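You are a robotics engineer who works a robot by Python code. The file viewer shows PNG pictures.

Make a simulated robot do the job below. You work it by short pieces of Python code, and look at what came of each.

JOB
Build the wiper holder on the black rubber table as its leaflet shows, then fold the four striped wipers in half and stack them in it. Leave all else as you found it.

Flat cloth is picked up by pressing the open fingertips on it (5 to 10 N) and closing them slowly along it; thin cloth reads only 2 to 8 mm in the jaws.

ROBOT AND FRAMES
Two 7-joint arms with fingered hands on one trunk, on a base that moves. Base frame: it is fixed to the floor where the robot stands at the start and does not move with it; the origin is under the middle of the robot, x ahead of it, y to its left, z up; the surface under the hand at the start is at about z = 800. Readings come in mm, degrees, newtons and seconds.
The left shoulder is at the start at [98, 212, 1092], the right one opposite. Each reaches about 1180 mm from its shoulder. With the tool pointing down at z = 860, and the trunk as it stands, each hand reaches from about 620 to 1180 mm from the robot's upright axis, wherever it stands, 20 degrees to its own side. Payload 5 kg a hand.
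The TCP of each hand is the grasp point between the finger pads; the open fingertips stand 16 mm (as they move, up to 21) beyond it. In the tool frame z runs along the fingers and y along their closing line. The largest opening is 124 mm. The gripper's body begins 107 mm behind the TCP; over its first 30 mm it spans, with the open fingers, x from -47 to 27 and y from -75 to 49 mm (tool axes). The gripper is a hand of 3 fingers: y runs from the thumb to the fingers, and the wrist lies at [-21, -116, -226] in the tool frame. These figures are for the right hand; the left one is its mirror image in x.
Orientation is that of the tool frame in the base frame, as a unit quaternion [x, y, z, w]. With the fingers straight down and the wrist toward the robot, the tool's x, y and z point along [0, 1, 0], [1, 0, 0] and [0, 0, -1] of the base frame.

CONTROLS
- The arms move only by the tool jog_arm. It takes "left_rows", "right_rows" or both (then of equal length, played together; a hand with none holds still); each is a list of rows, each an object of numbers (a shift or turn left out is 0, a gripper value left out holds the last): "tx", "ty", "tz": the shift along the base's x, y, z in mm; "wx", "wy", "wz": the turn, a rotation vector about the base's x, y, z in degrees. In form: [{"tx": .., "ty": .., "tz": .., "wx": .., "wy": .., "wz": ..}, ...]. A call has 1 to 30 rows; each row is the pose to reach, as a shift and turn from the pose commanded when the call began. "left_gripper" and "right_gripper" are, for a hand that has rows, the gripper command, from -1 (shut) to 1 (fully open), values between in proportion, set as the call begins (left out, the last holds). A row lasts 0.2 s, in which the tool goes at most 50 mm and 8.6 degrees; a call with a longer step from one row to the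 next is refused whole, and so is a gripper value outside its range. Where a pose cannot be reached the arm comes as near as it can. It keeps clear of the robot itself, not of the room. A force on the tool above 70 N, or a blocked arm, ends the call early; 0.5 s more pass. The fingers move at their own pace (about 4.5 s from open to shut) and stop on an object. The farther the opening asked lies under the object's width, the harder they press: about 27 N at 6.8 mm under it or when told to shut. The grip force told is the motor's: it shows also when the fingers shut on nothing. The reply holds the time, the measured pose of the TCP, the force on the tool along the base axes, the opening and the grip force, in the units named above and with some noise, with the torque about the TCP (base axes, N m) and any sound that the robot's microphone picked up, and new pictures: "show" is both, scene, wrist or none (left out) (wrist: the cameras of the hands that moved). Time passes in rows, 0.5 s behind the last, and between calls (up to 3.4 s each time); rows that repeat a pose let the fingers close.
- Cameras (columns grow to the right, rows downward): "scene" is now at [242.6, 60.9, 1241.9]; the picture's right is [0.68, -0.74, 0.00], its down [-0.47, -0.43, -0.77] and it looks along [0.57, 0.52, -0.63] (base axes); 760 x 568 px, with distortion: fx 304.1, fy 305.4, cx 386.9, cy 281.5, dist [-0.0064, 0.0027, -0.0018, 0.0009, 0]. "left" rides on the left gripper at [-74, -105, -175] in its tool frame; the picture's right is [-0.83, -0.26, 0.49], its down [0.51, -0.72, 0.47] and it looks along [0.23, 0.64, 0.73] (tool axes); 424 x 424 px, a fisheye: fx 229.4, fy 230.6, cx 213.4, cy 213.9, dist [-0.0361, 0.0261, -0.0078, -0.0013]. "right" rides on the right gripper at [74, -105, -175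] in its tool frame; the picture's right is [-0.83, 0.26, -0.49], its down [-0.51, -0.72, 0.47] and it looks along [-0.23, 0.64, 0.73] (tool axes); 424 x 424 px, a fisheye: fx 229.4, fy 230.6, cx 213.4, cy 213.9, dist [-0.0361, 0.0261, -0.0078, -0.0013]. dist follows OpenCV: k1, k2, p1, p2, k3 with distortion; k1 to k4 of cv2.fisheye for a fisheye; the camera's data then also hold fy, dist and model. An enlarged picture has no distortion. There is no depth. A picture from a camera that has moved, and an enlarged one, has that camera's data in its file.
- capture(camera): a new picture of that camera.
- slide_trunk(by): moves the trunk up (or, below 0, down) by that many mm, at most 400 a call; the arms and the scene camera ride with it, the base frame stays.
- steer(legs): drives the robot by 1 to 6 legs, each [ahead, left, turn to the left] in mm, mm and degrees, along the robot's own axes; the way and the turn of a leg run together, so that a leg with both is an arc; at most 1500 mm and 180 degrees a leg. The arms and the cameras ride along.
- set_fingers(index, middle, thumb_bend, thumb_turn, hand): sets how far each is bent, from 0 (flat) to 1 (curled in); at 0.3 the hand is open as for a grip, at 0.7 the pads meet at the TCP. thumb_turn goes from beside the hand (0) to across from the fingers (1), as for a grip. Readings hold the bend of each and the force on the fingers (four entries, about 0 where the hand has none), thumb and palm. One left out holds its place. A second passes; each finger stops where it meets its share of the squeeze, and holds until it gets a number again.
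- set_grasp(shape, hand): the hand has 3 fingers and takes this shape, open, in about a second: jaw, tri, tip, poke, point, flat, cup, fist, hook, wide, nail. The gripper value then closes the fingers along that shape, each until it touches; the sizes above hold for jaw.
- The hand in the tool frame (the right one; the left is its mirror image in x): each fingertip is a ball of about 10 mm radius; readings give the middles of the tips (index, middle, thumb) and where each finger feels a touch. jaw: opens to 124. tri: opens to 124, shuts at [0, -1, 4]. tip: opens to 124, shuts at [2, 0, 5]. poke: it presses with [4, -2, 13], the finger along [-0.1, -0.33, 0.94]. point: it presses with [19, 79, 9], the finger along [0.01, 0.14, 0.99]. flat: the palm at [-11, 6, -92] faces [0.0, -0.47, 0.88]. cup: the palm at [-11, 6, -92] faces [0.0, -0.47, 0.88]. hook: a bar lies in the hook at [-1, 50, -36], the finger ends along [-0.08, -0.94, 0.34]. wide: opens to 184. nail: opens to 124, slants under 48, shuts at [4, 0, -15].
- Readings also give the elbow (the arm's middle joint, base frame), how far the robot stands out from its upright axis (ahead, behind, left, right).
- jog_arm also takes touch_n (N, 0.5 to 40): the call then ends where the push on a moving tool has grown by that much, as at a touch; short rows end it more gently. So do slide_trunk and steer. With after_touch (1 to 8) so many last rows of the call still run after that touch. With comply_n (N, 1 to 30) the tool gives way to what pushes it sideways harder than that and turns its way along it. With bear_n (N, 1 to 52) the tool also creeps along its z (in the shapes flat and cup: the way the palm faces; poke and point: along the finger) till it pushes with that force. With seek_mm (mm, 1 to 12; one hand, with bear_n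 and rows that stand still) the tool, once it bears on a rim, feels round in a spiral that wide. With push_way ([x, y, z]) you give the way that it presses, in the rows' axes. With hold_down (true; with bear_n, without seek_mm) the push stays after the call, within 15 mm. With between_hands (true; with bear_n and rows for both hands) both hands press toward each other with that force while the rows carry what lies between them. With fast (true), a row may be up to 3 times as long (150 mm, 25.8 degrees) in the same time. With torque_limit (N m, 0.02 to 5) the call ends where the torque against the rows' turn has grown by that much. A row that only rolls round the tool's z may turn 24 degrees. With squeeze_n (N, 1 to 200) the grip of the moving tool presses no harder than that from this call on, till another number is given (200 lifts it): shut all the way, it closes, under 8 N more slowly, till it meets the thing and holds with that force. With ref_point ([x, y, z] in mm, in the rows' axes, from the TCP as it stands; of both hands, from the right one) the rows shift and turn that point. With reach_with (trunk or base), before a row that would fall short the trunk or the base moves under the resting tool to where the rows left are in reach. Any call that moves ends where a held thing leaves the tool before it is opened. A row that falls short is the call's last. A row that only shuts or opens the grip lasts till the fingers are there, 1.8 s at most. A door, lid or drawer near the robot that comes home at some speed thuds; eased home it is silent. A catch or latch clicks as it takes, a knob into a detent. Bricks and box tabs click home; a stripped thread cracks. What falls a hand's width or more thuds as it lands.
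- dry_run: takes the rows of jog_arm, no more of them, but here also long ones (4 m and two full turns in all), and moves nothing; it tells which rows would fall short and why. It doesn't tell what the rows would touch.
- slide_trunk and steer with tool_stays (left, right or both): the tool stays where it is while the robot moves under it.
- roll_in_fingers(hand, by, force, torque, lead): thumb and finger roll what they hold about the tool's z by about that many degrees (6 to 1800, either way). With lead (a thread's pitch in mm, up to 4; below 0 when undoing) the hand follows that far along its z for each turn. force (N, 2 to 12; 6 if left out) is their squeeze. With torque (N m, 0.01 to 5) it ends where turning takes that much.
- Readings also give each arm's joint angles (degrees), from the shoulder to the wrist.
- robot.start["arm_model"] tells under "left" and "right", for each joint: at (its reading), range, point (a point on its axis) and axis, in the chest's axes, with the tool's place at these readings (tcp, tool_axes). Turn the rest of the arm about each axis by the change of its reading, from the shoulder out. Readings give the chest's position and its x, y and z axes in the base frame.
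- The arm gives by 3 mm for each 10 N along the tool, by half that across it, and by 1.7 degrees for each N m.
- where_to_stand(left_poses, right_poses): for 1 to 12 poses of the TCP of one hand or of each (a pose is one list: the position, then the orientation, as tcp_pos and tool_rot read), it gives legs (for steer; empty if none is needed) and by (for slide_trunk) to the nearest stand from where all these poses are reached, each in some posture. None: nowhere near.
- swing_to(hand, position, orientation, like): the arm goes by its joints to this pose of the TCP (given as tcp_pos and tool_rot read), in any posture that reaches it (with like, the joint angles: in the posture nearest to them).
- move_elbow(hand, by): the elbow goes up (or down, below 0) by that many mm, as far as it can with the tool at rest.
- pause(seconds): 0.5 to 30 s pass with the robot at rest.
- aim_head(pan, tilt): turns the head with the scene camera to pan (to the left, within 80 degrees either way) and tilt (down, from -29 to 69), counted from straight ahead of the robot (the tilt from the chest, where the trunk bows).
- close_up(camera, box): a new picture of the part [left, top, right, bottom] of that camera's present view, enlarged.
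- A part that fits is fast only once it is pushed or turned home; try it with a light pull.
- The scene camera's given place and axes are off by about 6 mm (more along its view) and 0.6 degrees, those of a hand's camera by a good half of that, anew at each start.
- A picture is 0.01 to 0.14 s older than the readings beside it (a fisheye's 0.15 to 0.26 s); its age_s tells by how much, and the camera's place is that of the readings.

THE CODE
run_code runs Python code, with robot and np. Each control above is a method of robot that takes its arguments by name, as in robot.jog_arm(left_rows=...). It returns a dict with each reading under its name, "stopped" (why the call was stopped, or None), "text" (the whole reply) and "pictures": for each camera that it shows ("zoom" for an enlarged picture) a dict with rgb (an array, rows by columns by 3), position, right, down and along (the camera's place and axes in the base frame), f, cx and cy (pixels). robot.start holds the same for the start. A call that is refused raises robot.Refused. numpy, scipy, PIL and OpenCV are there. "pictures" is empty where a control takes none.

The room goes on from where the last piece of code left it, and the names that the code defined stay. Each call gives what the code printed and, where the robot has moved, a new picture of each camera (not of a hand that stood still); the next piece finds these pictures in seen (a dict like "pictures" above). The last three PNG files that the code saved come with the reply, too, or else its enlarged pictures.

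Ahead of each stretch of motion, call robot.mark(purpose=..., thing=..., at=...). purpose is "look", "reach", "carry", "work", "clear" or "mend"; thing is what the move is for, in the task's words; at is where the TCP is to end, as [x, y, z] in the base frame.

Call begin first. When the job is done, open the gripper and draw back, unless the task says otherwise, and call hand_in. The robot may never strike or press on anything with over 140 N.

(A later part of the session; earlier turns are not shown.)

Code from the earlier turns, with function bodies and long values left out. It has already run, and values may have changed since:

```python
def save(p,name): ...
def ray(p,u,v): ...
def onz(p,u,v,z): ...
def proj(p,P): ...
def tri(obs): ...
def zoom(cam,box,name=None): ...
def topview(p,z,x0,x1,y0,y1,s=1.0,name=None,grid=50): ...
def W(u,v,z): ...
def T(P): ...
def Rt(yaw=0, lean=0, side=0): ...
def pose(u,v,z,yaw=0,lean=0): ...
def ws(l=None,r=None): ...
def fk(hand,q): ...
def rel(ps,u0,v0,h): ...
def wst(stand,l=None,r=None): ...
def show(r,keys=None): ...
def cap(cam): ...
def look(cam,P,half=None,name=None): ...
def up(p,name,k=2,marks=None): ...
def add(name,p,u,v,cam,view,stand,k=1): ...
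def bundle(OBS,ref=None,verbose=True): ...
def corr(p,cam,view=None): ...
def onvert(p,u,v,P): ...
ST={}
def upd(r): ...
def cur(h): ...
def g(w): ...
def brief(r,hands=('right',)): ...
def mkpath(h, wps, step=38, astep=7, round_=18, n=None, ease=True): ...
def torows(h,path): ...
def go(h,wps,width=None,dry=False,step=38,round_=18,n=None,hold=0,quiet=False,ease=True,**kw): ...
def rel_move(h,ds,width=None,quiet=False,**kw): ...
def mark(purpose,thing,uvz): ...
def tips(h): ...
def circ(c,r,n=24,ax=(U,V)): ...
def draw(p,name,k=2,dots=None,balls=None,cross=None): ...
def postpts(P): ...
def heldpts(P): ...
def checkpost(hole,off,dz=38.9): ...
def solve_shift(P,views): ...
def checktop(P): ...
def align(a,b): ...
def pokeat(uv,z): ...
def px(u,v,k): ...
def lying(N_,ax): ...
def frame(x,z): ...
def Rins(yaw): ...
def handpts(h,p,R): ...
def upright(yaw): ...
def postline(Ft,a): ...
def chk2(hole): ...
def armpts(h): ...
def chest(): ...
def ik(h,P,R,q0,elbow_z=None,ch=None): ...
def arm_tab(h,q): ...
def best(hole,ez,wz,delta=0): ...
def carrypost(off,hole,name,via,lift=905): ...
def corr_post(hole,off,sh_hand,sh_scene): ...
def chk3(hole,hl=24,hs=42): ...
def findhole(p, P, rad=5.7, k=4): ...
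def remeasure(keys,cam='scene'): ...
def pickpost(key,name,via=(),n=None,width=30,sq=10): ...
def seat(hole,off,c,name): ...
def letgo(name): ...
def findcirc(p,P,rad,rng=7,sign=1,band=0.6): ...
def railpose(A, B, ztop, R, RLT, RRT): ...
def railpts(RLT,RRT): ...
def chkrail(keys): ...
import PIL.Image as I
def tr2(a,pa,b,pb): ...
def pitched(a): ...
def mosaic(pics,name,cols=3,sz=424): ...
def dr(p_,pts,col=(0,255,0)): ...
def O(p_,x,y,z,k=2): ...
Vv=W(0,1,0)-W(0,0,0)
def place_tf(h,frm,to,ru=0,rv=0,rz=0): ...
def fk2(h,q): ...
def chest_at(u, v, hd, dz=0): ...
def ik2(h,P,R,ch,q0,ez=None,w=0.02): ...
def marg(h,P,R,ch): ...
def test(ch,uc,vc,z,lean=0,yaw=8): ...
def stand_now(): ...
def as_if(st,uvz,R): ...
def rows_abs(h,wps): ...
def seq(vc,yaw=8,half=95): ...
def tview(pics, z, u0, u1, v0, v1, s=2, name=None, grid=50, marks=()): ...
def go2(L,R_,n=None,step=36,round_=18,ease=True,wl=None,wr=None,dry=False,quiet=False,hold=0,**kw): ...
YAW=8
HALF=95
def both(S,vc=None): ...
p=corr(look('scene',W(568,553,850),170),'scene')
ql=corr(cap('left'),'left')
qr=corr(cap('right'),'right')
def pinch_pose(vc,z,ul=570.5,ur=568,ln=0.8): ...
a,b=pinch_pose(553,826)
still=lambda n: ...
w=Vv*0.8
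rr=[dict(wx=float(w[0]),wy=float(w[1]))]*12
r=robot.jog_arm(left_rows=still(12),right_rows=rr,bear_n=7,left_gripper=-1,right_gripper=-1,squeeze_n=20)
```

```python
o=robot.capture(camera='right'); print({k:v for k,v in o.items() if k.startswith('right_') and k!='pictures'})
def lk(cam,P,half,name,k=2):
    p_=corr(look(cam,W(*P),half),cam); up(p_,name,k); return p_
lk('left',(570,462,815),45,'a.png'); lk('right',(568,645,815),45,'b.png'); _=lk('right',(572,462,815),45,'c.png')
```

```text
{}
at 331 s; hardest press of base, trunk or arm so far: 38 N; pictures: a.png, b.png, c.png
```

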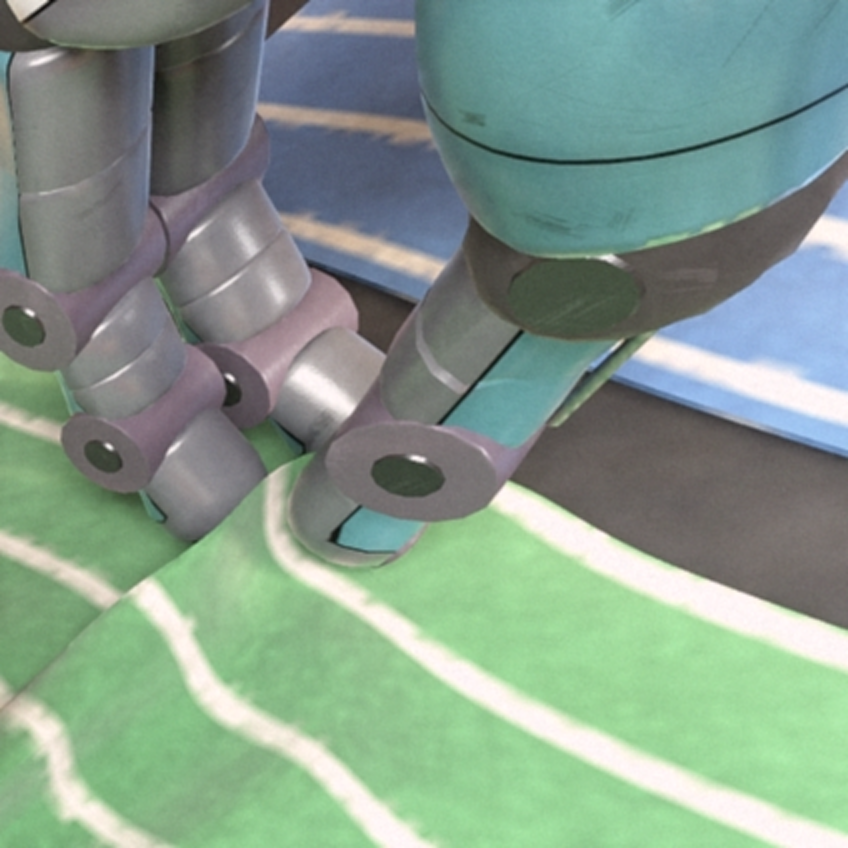

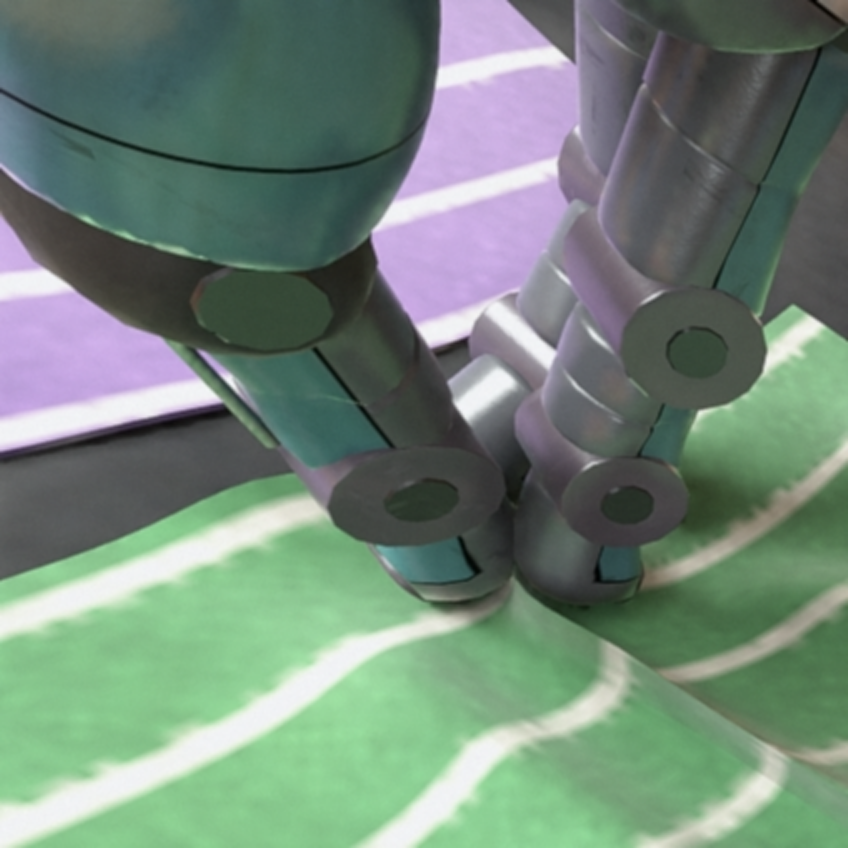

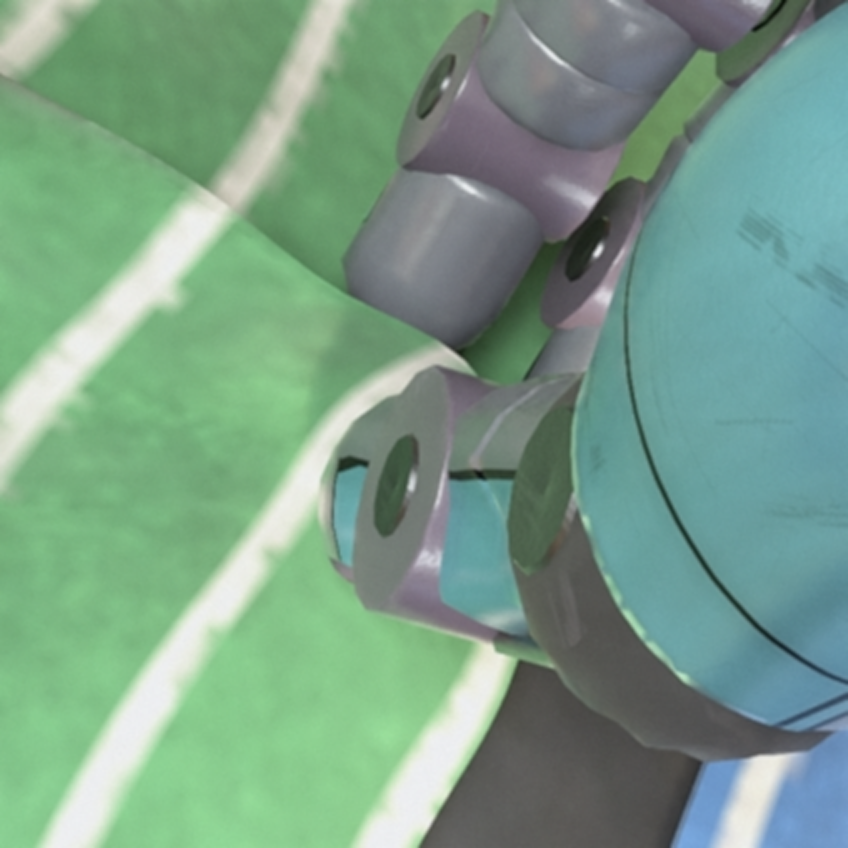

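```python
r=robot.pause(seconds=0.5); upd(r); brief(r,('left','right'))
```

```text
t 331.5 stopped: None
  left uvz [569.6 646.9 819. ] rot [-0.1 -0.8 -7.7] F [-3.9 -0.6  7.3] Tq [-0.07, 0.17, 0.0] w 0.0 gf 20.0 tips [[-11.8, -1.3, 3.8], [14.9, 0.8, 4.9], [0.9, -14.5, 4.7]] ff [0.0, 0.0, 0.0, 0.0, 6.5, 0.1] q [133.9, 73.6, -106.8, 118.5, 64.4, -49.6, 39.9]
  right uvz [567.5 458.  815.4] rot [-0.2 -0.1  7.7] F [-0.5  0.1  3.8] Tq [0.04, 0.01, 0.08] w 6.6 gf 20.0 tips [[7.6, 21.8, 3.4], [-14.3, 12.2, 3.7], [1.6, -1.1, 2.1]] ff [0.0, 0.0, 0.1, 0.0, 0.1, 0.0] q [138.3, 14.4, -110.3, 111.6, 57.5, -76.2, 105.1]
  > hardest press of base, trunk or arm so far: 38 N
  > stops so far: 1
at 331 s; hardest press of base, trunk or arm so far: 38 N; pictures: scene
```

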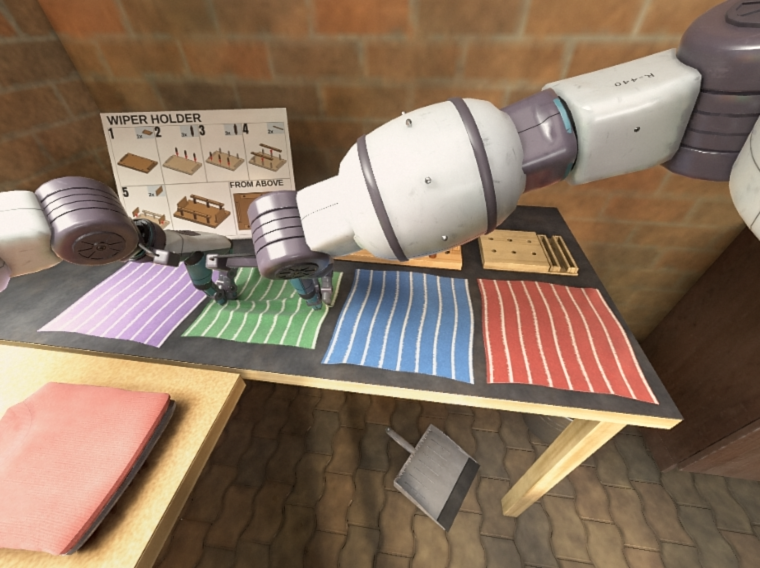

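```python
mark('work','green wiper',(568,458,852))
up_=lambda zs:[dict(tz=float(z)) for z in zs]
r=robot.jog_arm(left_rows=up_([2,5,10,17,26,35]),right_rows=up_([2,6,12,20,29,38])); upd(r); brief(r,('left','right'))
lk('left',(570,500,825),100,'a.png'); lk('right',(568,610,825),100,'b.png'); _=look('scene',W(568,553,815),150,'c.png')
```

```text
t 333.1 stopped: None
  left uvz [570.7 648.3 850.7] rot [-0.1 -1.  -7.7] F [-0.  -2.4  0.1] Tq [-0.02, -0.04, 0.03] w 0.0 gf 20.2 tips [[-11.8, -1.3, 3.8], [14.9, 0.8, 4.9], [0.9, -14.5, 4.7]] ff [0.0, 0.0, 0.1, 0.0, 0.0, 0.0] q [135.4, 74.0, -105.0, 118.9, 67.2, -51.9, 38.3]
  right uvz [567.5 458.5 850.8] rot [-0.1  0.1  7.7] F [-0.1  2.1 -0.3] Tq [0.03, 0.05, 0.07] w 5.9 gf 20.1 tips [[7.6, 21.8, 3.4], [-16.0, 12.6, 4.0], [1.7, -0.7, 1.9]] ff [0.0, 0.0, 0.1, 0.1, 0.1, 0.0] q [140.0, 15.1, -108.1, 111.9, 60.4, -77.3, 103.2]
  > left joints allow a turn about the tool's z of: [200.0, -130.0]
  > right joints allow a turn about the tool's z of: [90.0, -250.0]
  > hardest press of base, trunk or arm so far: 38 N
  > stops so far: 1
at 333 s; hardest press of base, trunk or arm so far: 38 N; pictures: scene, right, left, a.png, b.png, c.png
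```

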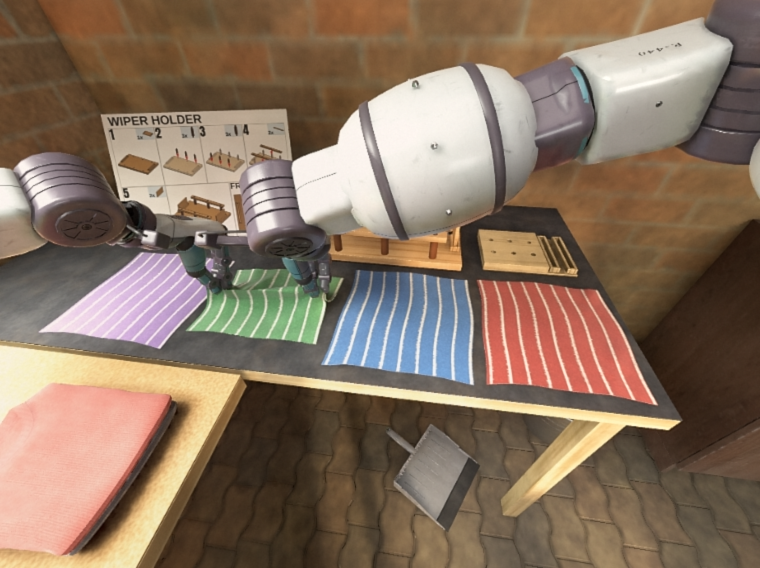

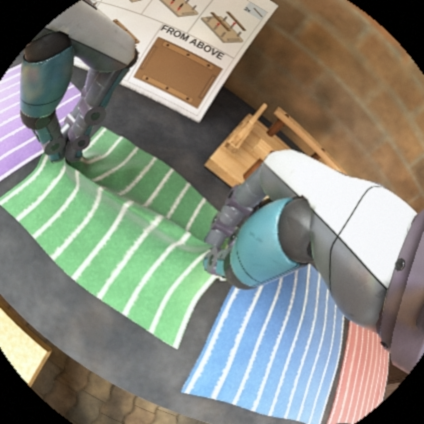

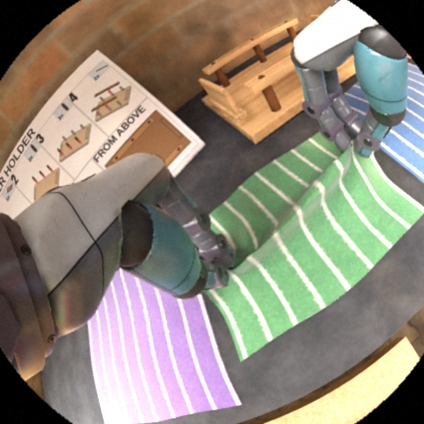

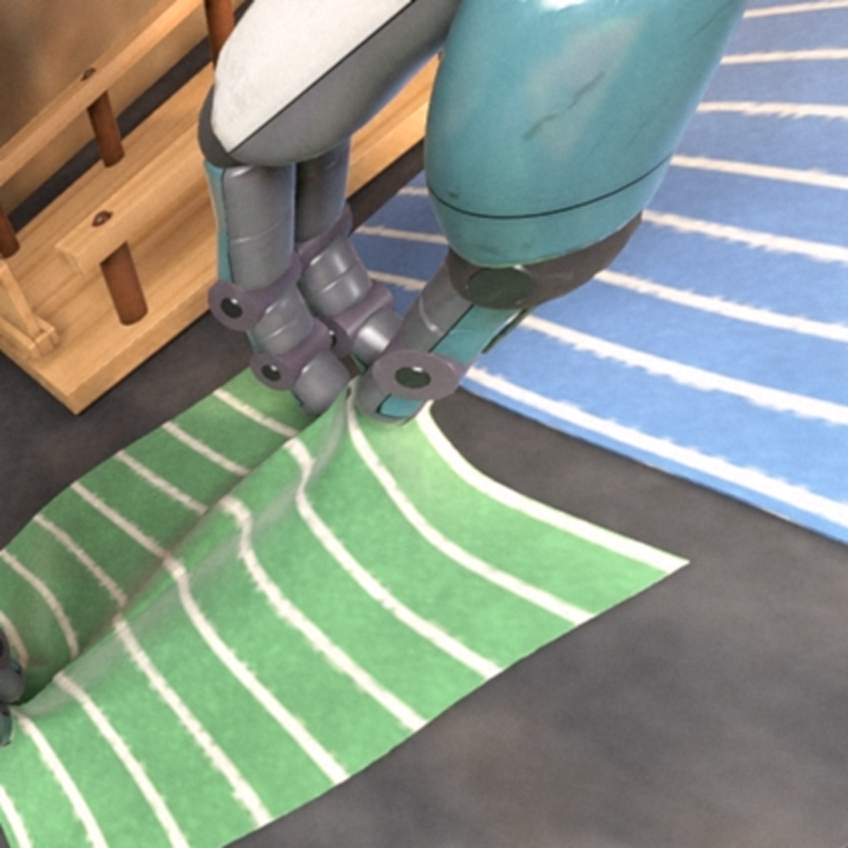

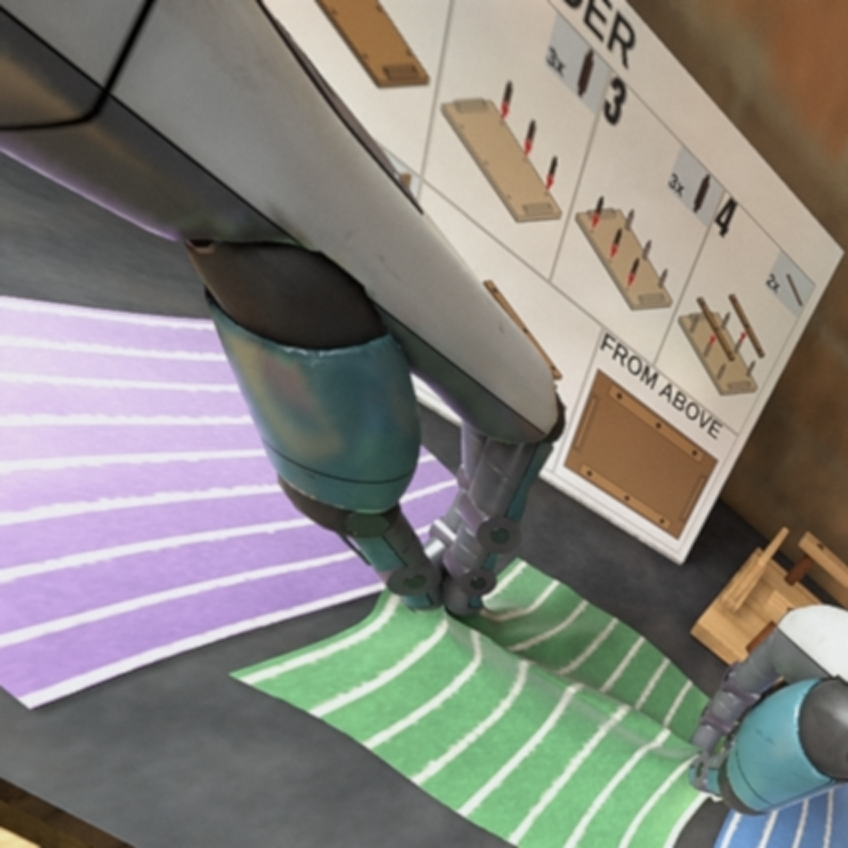

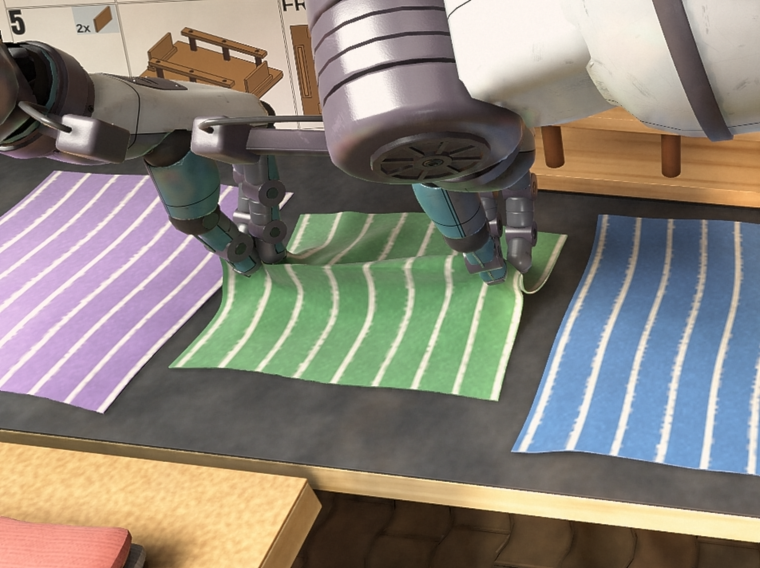

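```python
def move2(S,hl,hr,dl=(0,0),drr=(0,0),**kw):
    # S: (u,vc,z,lean); hl/hr half spacings; dl/drr: (du,dz) offsets per hand
    L=[((u+dl[0],v+hl,z+dl[1]),Rt(-YAW,ln)) for u,v,z,ln in S]; R_=[((u+drr[0],v-hr,z+drr[1]),Rt(YAW,ln)) for u,v,z,ln in S]
    return go2(L,R_,**kw)
mark('carry','green wiper',(630,330,1025))
r=move2([(568,553,945,0.5),(630,420,1025,0.5)],93.8,93.8,dl=(2.5,0),step=28,round_=40)
lk('left',(630,420,960),150,'a.png'); lk('right',(630,420,960),150,'b.png'); _=look('scene',W(630,420,950),170,'c.png')
```

```text
t 336.1 stopped: None
  left uvz [ 632.9  513.7 1025.5] rot [ 0.2 -0.4 -7.9] F [-0.1 -1.2  0.4] Tq [-0.08, -0.04, -0.01] w 0.0 gf 20.4 tips [[-11.8, -1.3, 3.8], [14.9, 0.8, 4.9], [0.9, -14.5, 4.7]] ff [0.0, 0.0, 0.0, 0.1, 0.1, 0.0] q [146.4, 55.7, -97.2, 112.8, 78.7, -67.5, 45.9]
  right uvz [ 630.4  326.  1025.4] rot [-0.1 -0.2  7.8] F [-0.1  1.2  0. ] Tq [0.03, 0.05, 0.07] w 5.9 gf 20.1 tips [[7.6, 21.8, 3.4], [-16.0, 12.6, 4.0], [1.7, -0.7, 1.9]] ff [0.0, 0.0, 0.0, 0.1, 0.0, 0.1] q [151.3, 33.0, -101.4, 113.0, 74.0, -77.7, 82.3]
  > left joints allow a turn about the tool's z of: [200.0, -150.0]
  > right joints allow a turn about the tool's z of: [130.0, -230.0]
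  > hardest press of base, trunk or arm so far: 38 N
  > stops so far: 1
elbows [ 209.  863. 1204.] [ 439. -146. 1278.]
at 337 s; hardest press of base, trunk or arm so far: 38 N; pictures: scene, right, left, a.png, b.png, c.png
```

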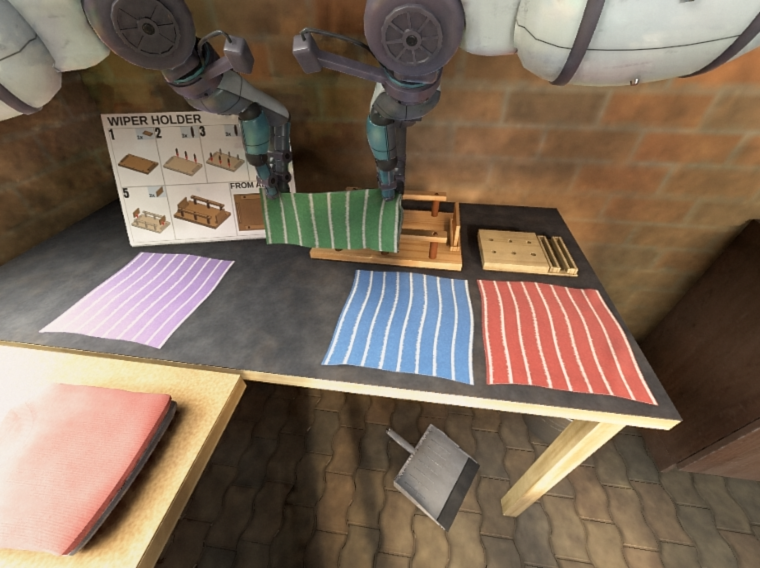

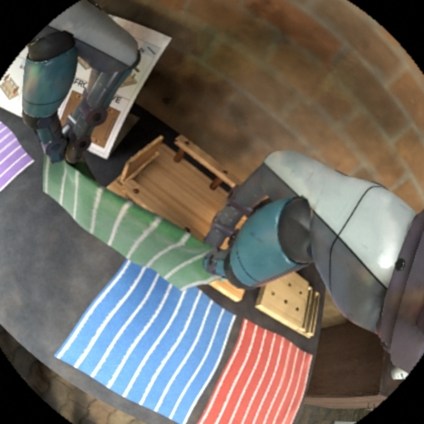

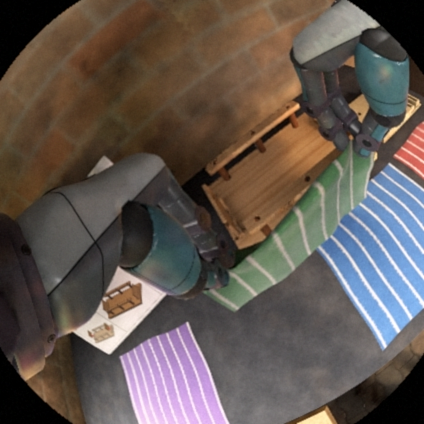

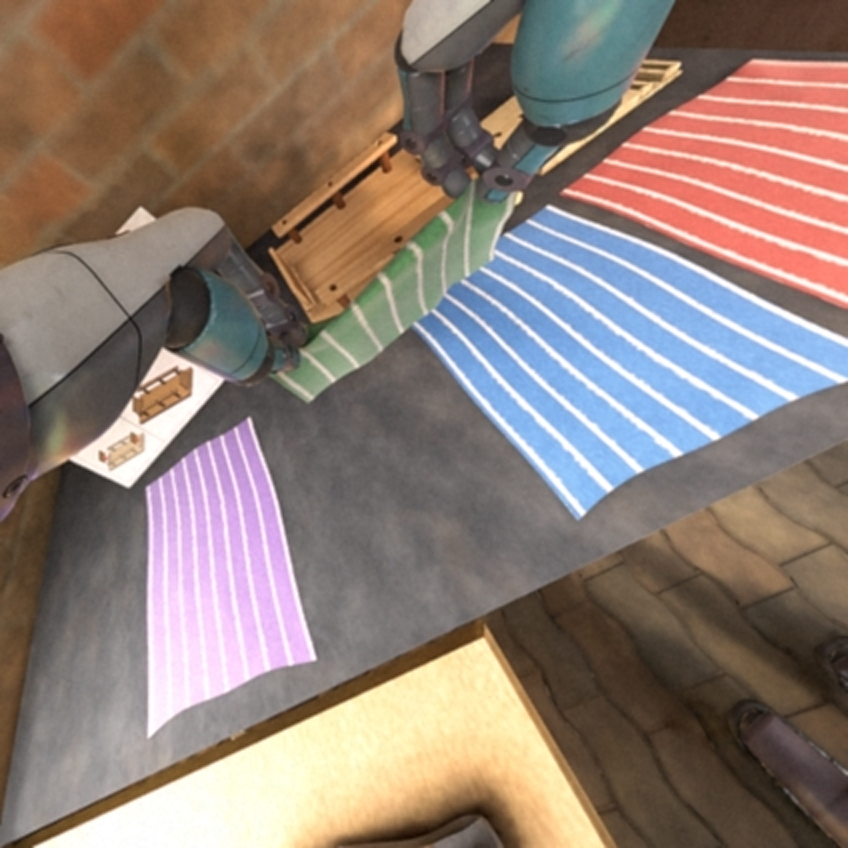

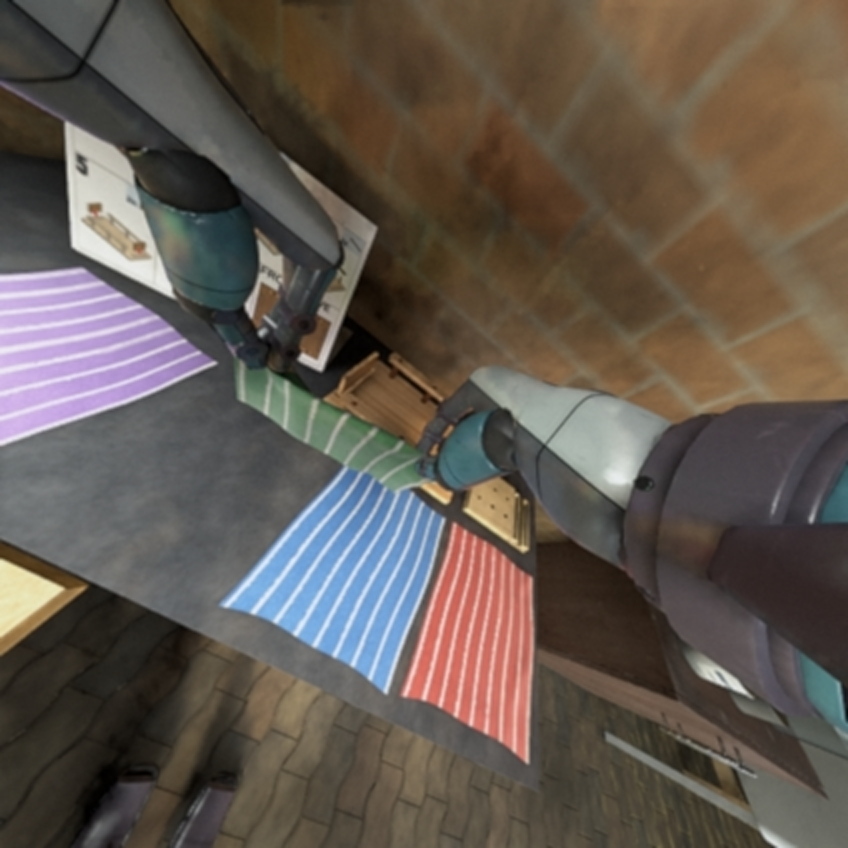

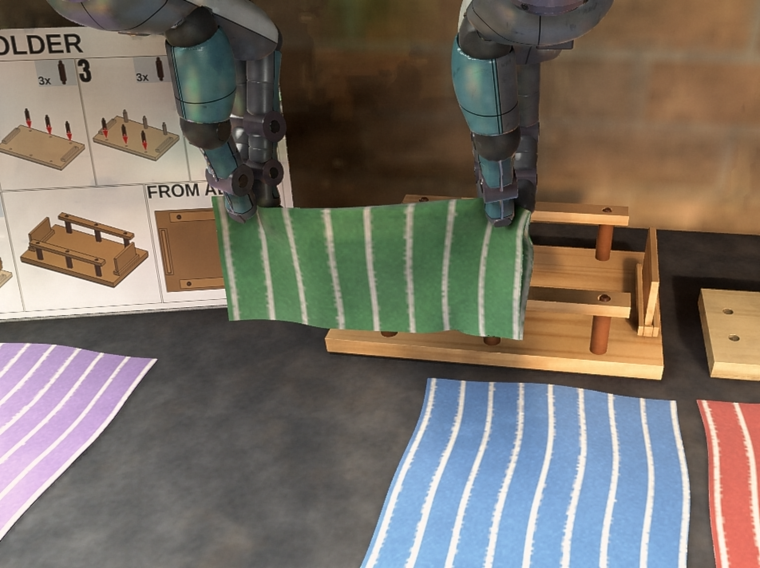

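```python
ps=lk('scene',(630,420,950),135,'a.png'); pl=lk('left',(630,400,930),85,'b.png'); pr=lk('right',(630,440,930),85,'c.png')
```

```text
at 337 s; hardest press of base, trunk or arm so far: 38 N; pictures: a.png, b.png, c.png
```

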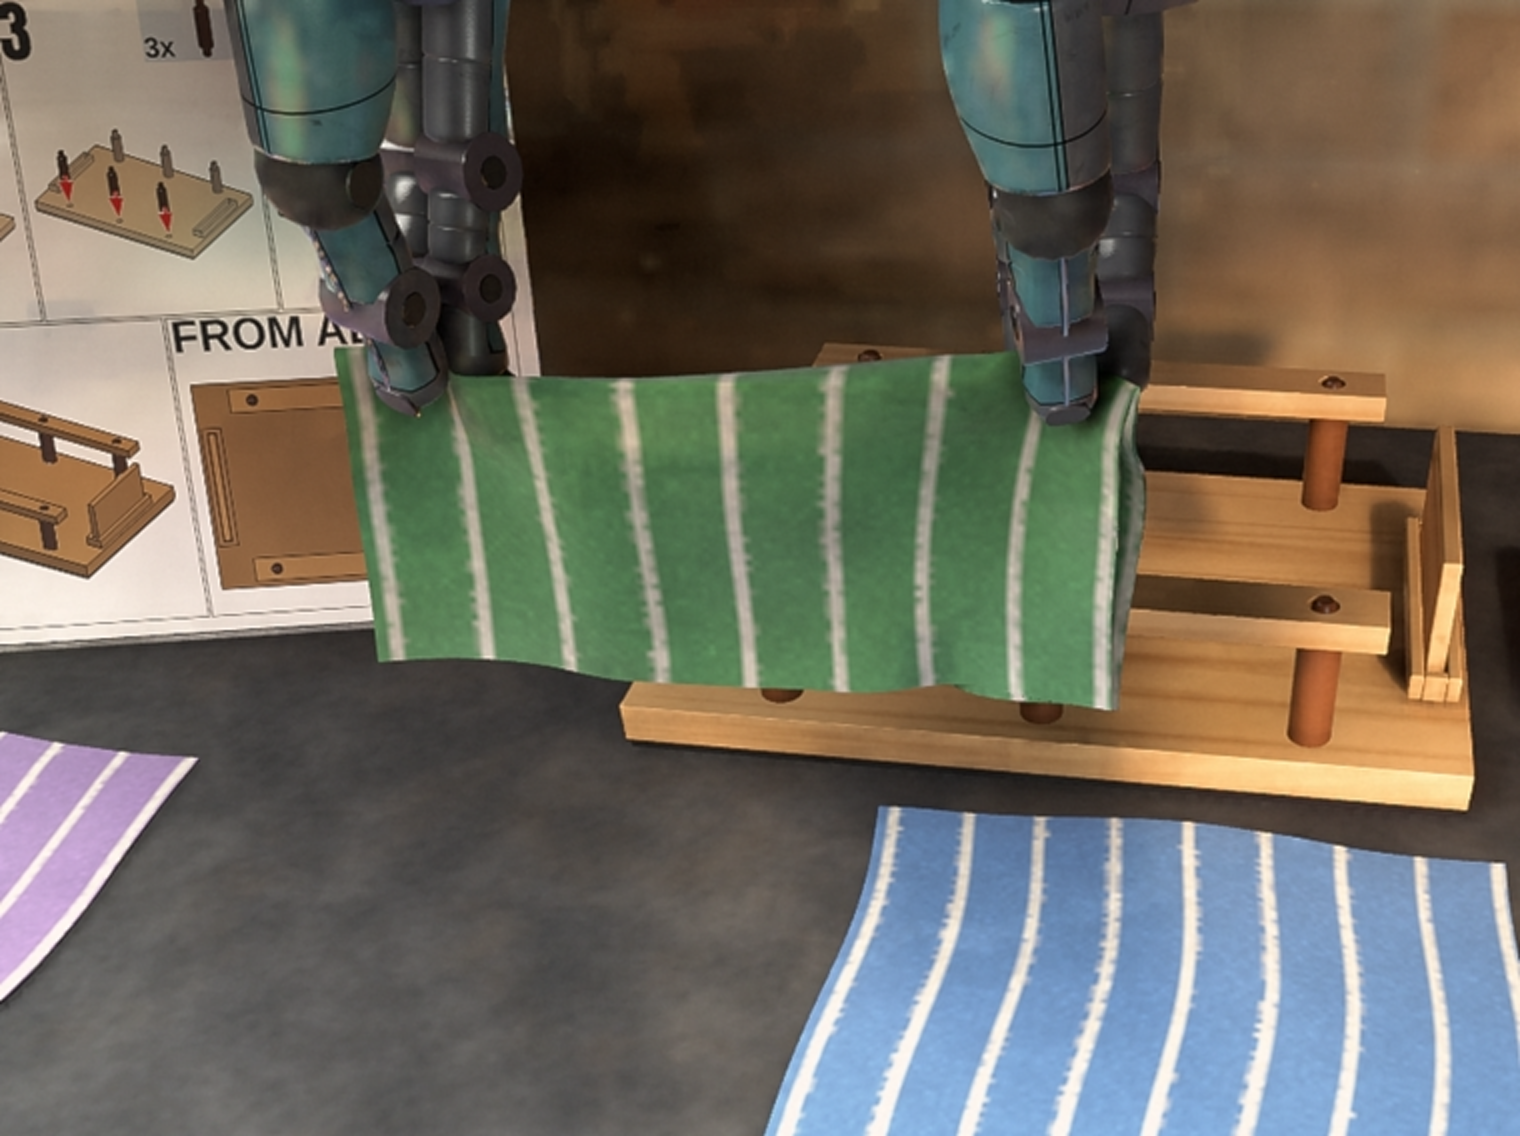

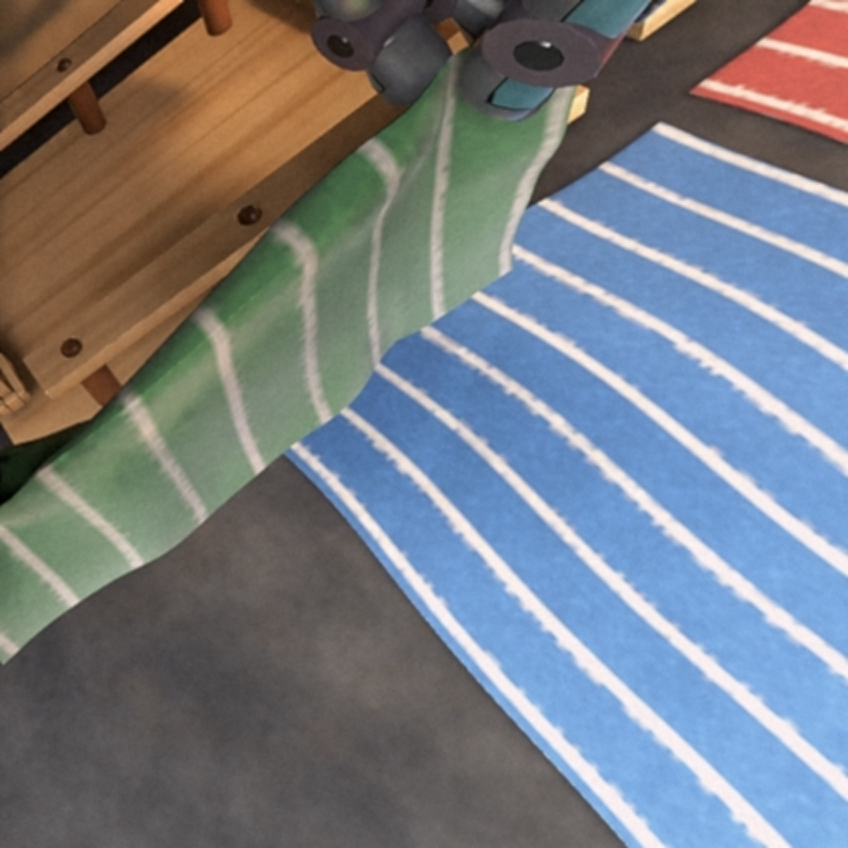

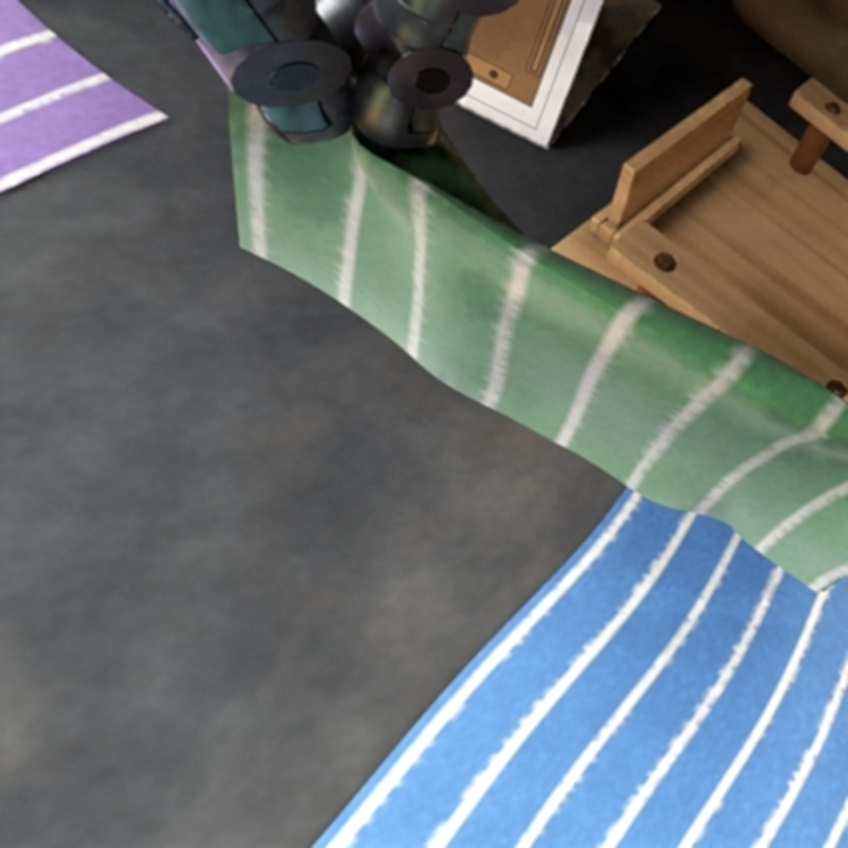

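```python
def tri_(*obs):
    o=tri([(p_,*px(x,y,2)) for p_,x,y in obs]); return T(o[0]).round(1),np.round(o[1],1)
print('BL',tri_((ps,378,661),(pr,240,247),(pl,3,663)))
print('BR',tri_((ps,1115,709),(pl,511,270),(pr,820,592)))
print('mid',tri_((ps,750,687),(pl,257,472),(pr,562,444)))
print('top mid',tri_((ps,725,376),(pl,200,312),(pr,643,300)))
print('far half right end',T(onz(ps,*px(1118,682,2),903)), 'top left corner',tri_((ps,334,348),(pr,228,95)))
print([T(x).round(1) for x in tips('left')],[T(x).round(1) for x in tips('right')])
```

```text
BL (array([615. , 553.9, 915.3]), array([1.5, 0.7, 1.4]))
BR (array([634.2, 308.7, 905.1]), array([0.5, 0.8, 0.8]))
mid (array([622.8, 429. , 910.9]), array([1.2, 0.5, 0.8]))
top mid (array([ 626.8,  423.1, 1020.3]), array([2.5, 1.7, 0.9]))
far half right end [652.  309.8 903. ] top left corner (array([ 600.9,  523.9, 1030.7]), array([5.9, 5.9]))
[array([ 630. ,  502.2, 1021.6]), array([ 635.8,  528.3, 1020.7]), array([ 618.7,  516.6, 1020.7])] [array([ 650.9,  336.5, 1022.1]), array([ 645. ,  311.8, 1021.5]), array([ 629.4,  327.6, 1023.5])]
at 337 s; hardest press of base, trunk or arm so far: 38 N; pictures: none, as the robot has not moved
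```

```python
ps=lk('scene',(640,505,1050),50,'a.png'); pr=lk('right',(640,505,1050),60,'b.png')
print(np.round([x for x in handpts('left',*cur('left'))],0)[:12])
```

```text
[[ 684.  486. 1086.]
 [ 691.  536. 1086.]
 [ 681.  486. 1136.]
 [ 686.  546. 1146.]
 [ 569.  495. 1135.]
 [ 578.  561. 1135.]
 [ 517.  454. 1199.]
 [ 519.  550. 1251.]
 [ 633.  514. 1012.]]
at 337 s; hardest press of base, trunk or arm so far: 38 N; pictures: a.png, b.png
```

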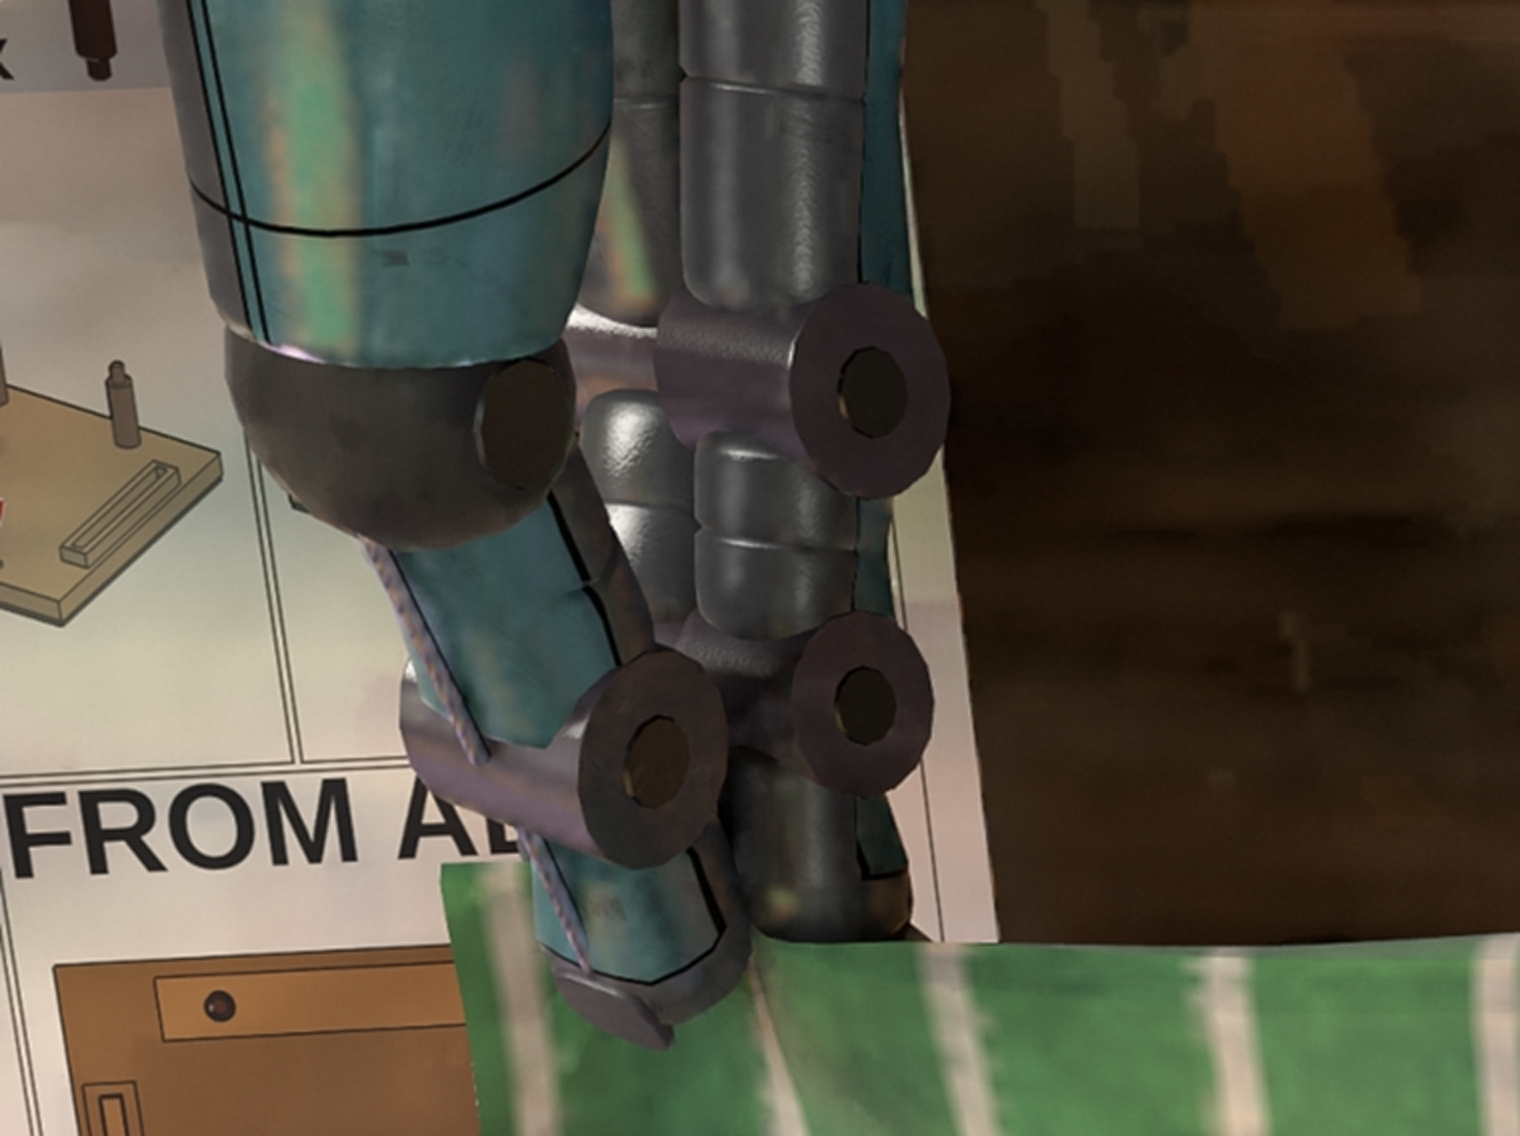

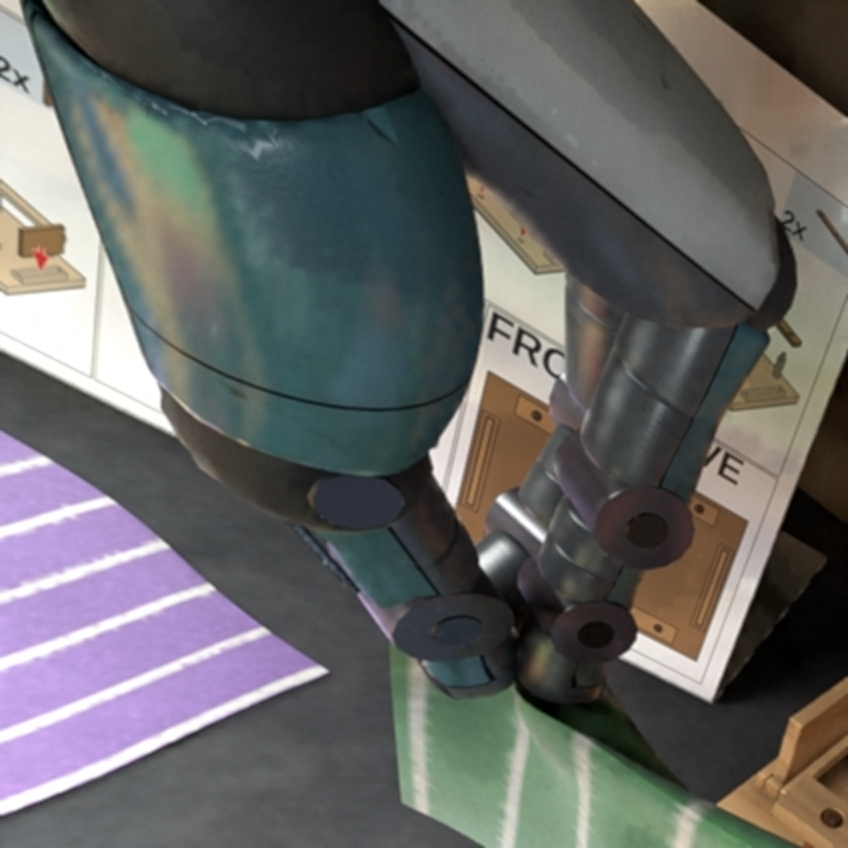

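```python
PL,RL=cur('left')
for nm,a,b in [('PIP',(872,392),(646,530)),('DIP',(865,706),(596,633)),('thDIP',(657,762),(457,629)),('thMCP',(526,422),(360,502))]:
    o=tri([(ps,*px(*a,2)),(pr,*px(*b,2))]); print(nm,RL.inv().apply(o[0]-PL).round(1),np.round(o[1],1))
print(ST['left_fingertips'])
```

```text
PIP [-21.9  12.3 -43.5] [0.2 0.2]
DIP [-19.5   2.1 -13.5] [0.2 0.2]
thDIP [-10.5 -23.3 -16.9] [0.3 0.3]
thMCP [-16.3 -37.5 -57.2] [0.3 0.3]
[[-11.8, -1.3, 3.8], [14.9, 0.8, 4.9], [0.9, -14.5, 4.7]]
at 337 s; hardest press of base, trunk or arm so far: 38 N; pictures: none, as the robot has not moved
```

```python
mark('carry','green wiper',(864,246,846))
S=[(700,365,1025,0.5),(776,340,1020,0.5),(776,340,955,0.5),(800,340,927,1),(850,340,880,5)]
r=move2(S,93.5,93.5,dl=(7,0),drr=(-9,0),step=24,round_=15)
lk('left',(810,340,850),110,'a.png'); lk('right',(810,350,850),110,'b.png'); _=look('scene',W(820,347,860),170,'c.png')
```

```text
t 340.5 stopped: None
  left uvz [856.7 433.3 878.9] rot [-0.4 -4.9 -8.3] F [-0.4 -0.5  0.2] Tq [-0.04, -0.05, -0.01] w 0.0 gf 20.0 tips [[-11.8, -1.3, 3.8], [14.9, 0.8, 4.9], [0.9, -14.5, 4.7]] ff [0.1, 0.1, 0.0, 0.1, 0.0, 0.0] q [131.5, 32.1, -100.7, 80.5, 68.7, -49.7, 43.6]
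  right uvz [840.8 246.3 880.3] rot [ 0.4 -4.9  8.4] F [ 0.2  0.8 -0.2] Tq [-0.01, 0.02, 0.04] w 5.9 gf 20.0 tips [[7.6, 21.8, 3.4], [-16.0, 12.6, 4.0], [2.5, 0.2, 1.9]] ff [0.1, 0.0, 0.1, 0.0, 0.0, 0.1] q [136.9, 34.7, -107.7, 90.4, 60.5, -57.1, 67.6]
  > left joints allow a turn about the tool's z of: [100.0, -130.0]
  > right joints allow a turn about the tool's z of: [150.0, -150.0]
  > hardest press of base, trunk or arm so far: 38 N
  > stops so far: 1
elbows [ 368.  730. 1139.] [ 466. -157. 1173.]
at 341 s; hardest press of base, trunk or arm so far: 38 N; pictures: scene, right, left, a.png, b.png, c.png
```

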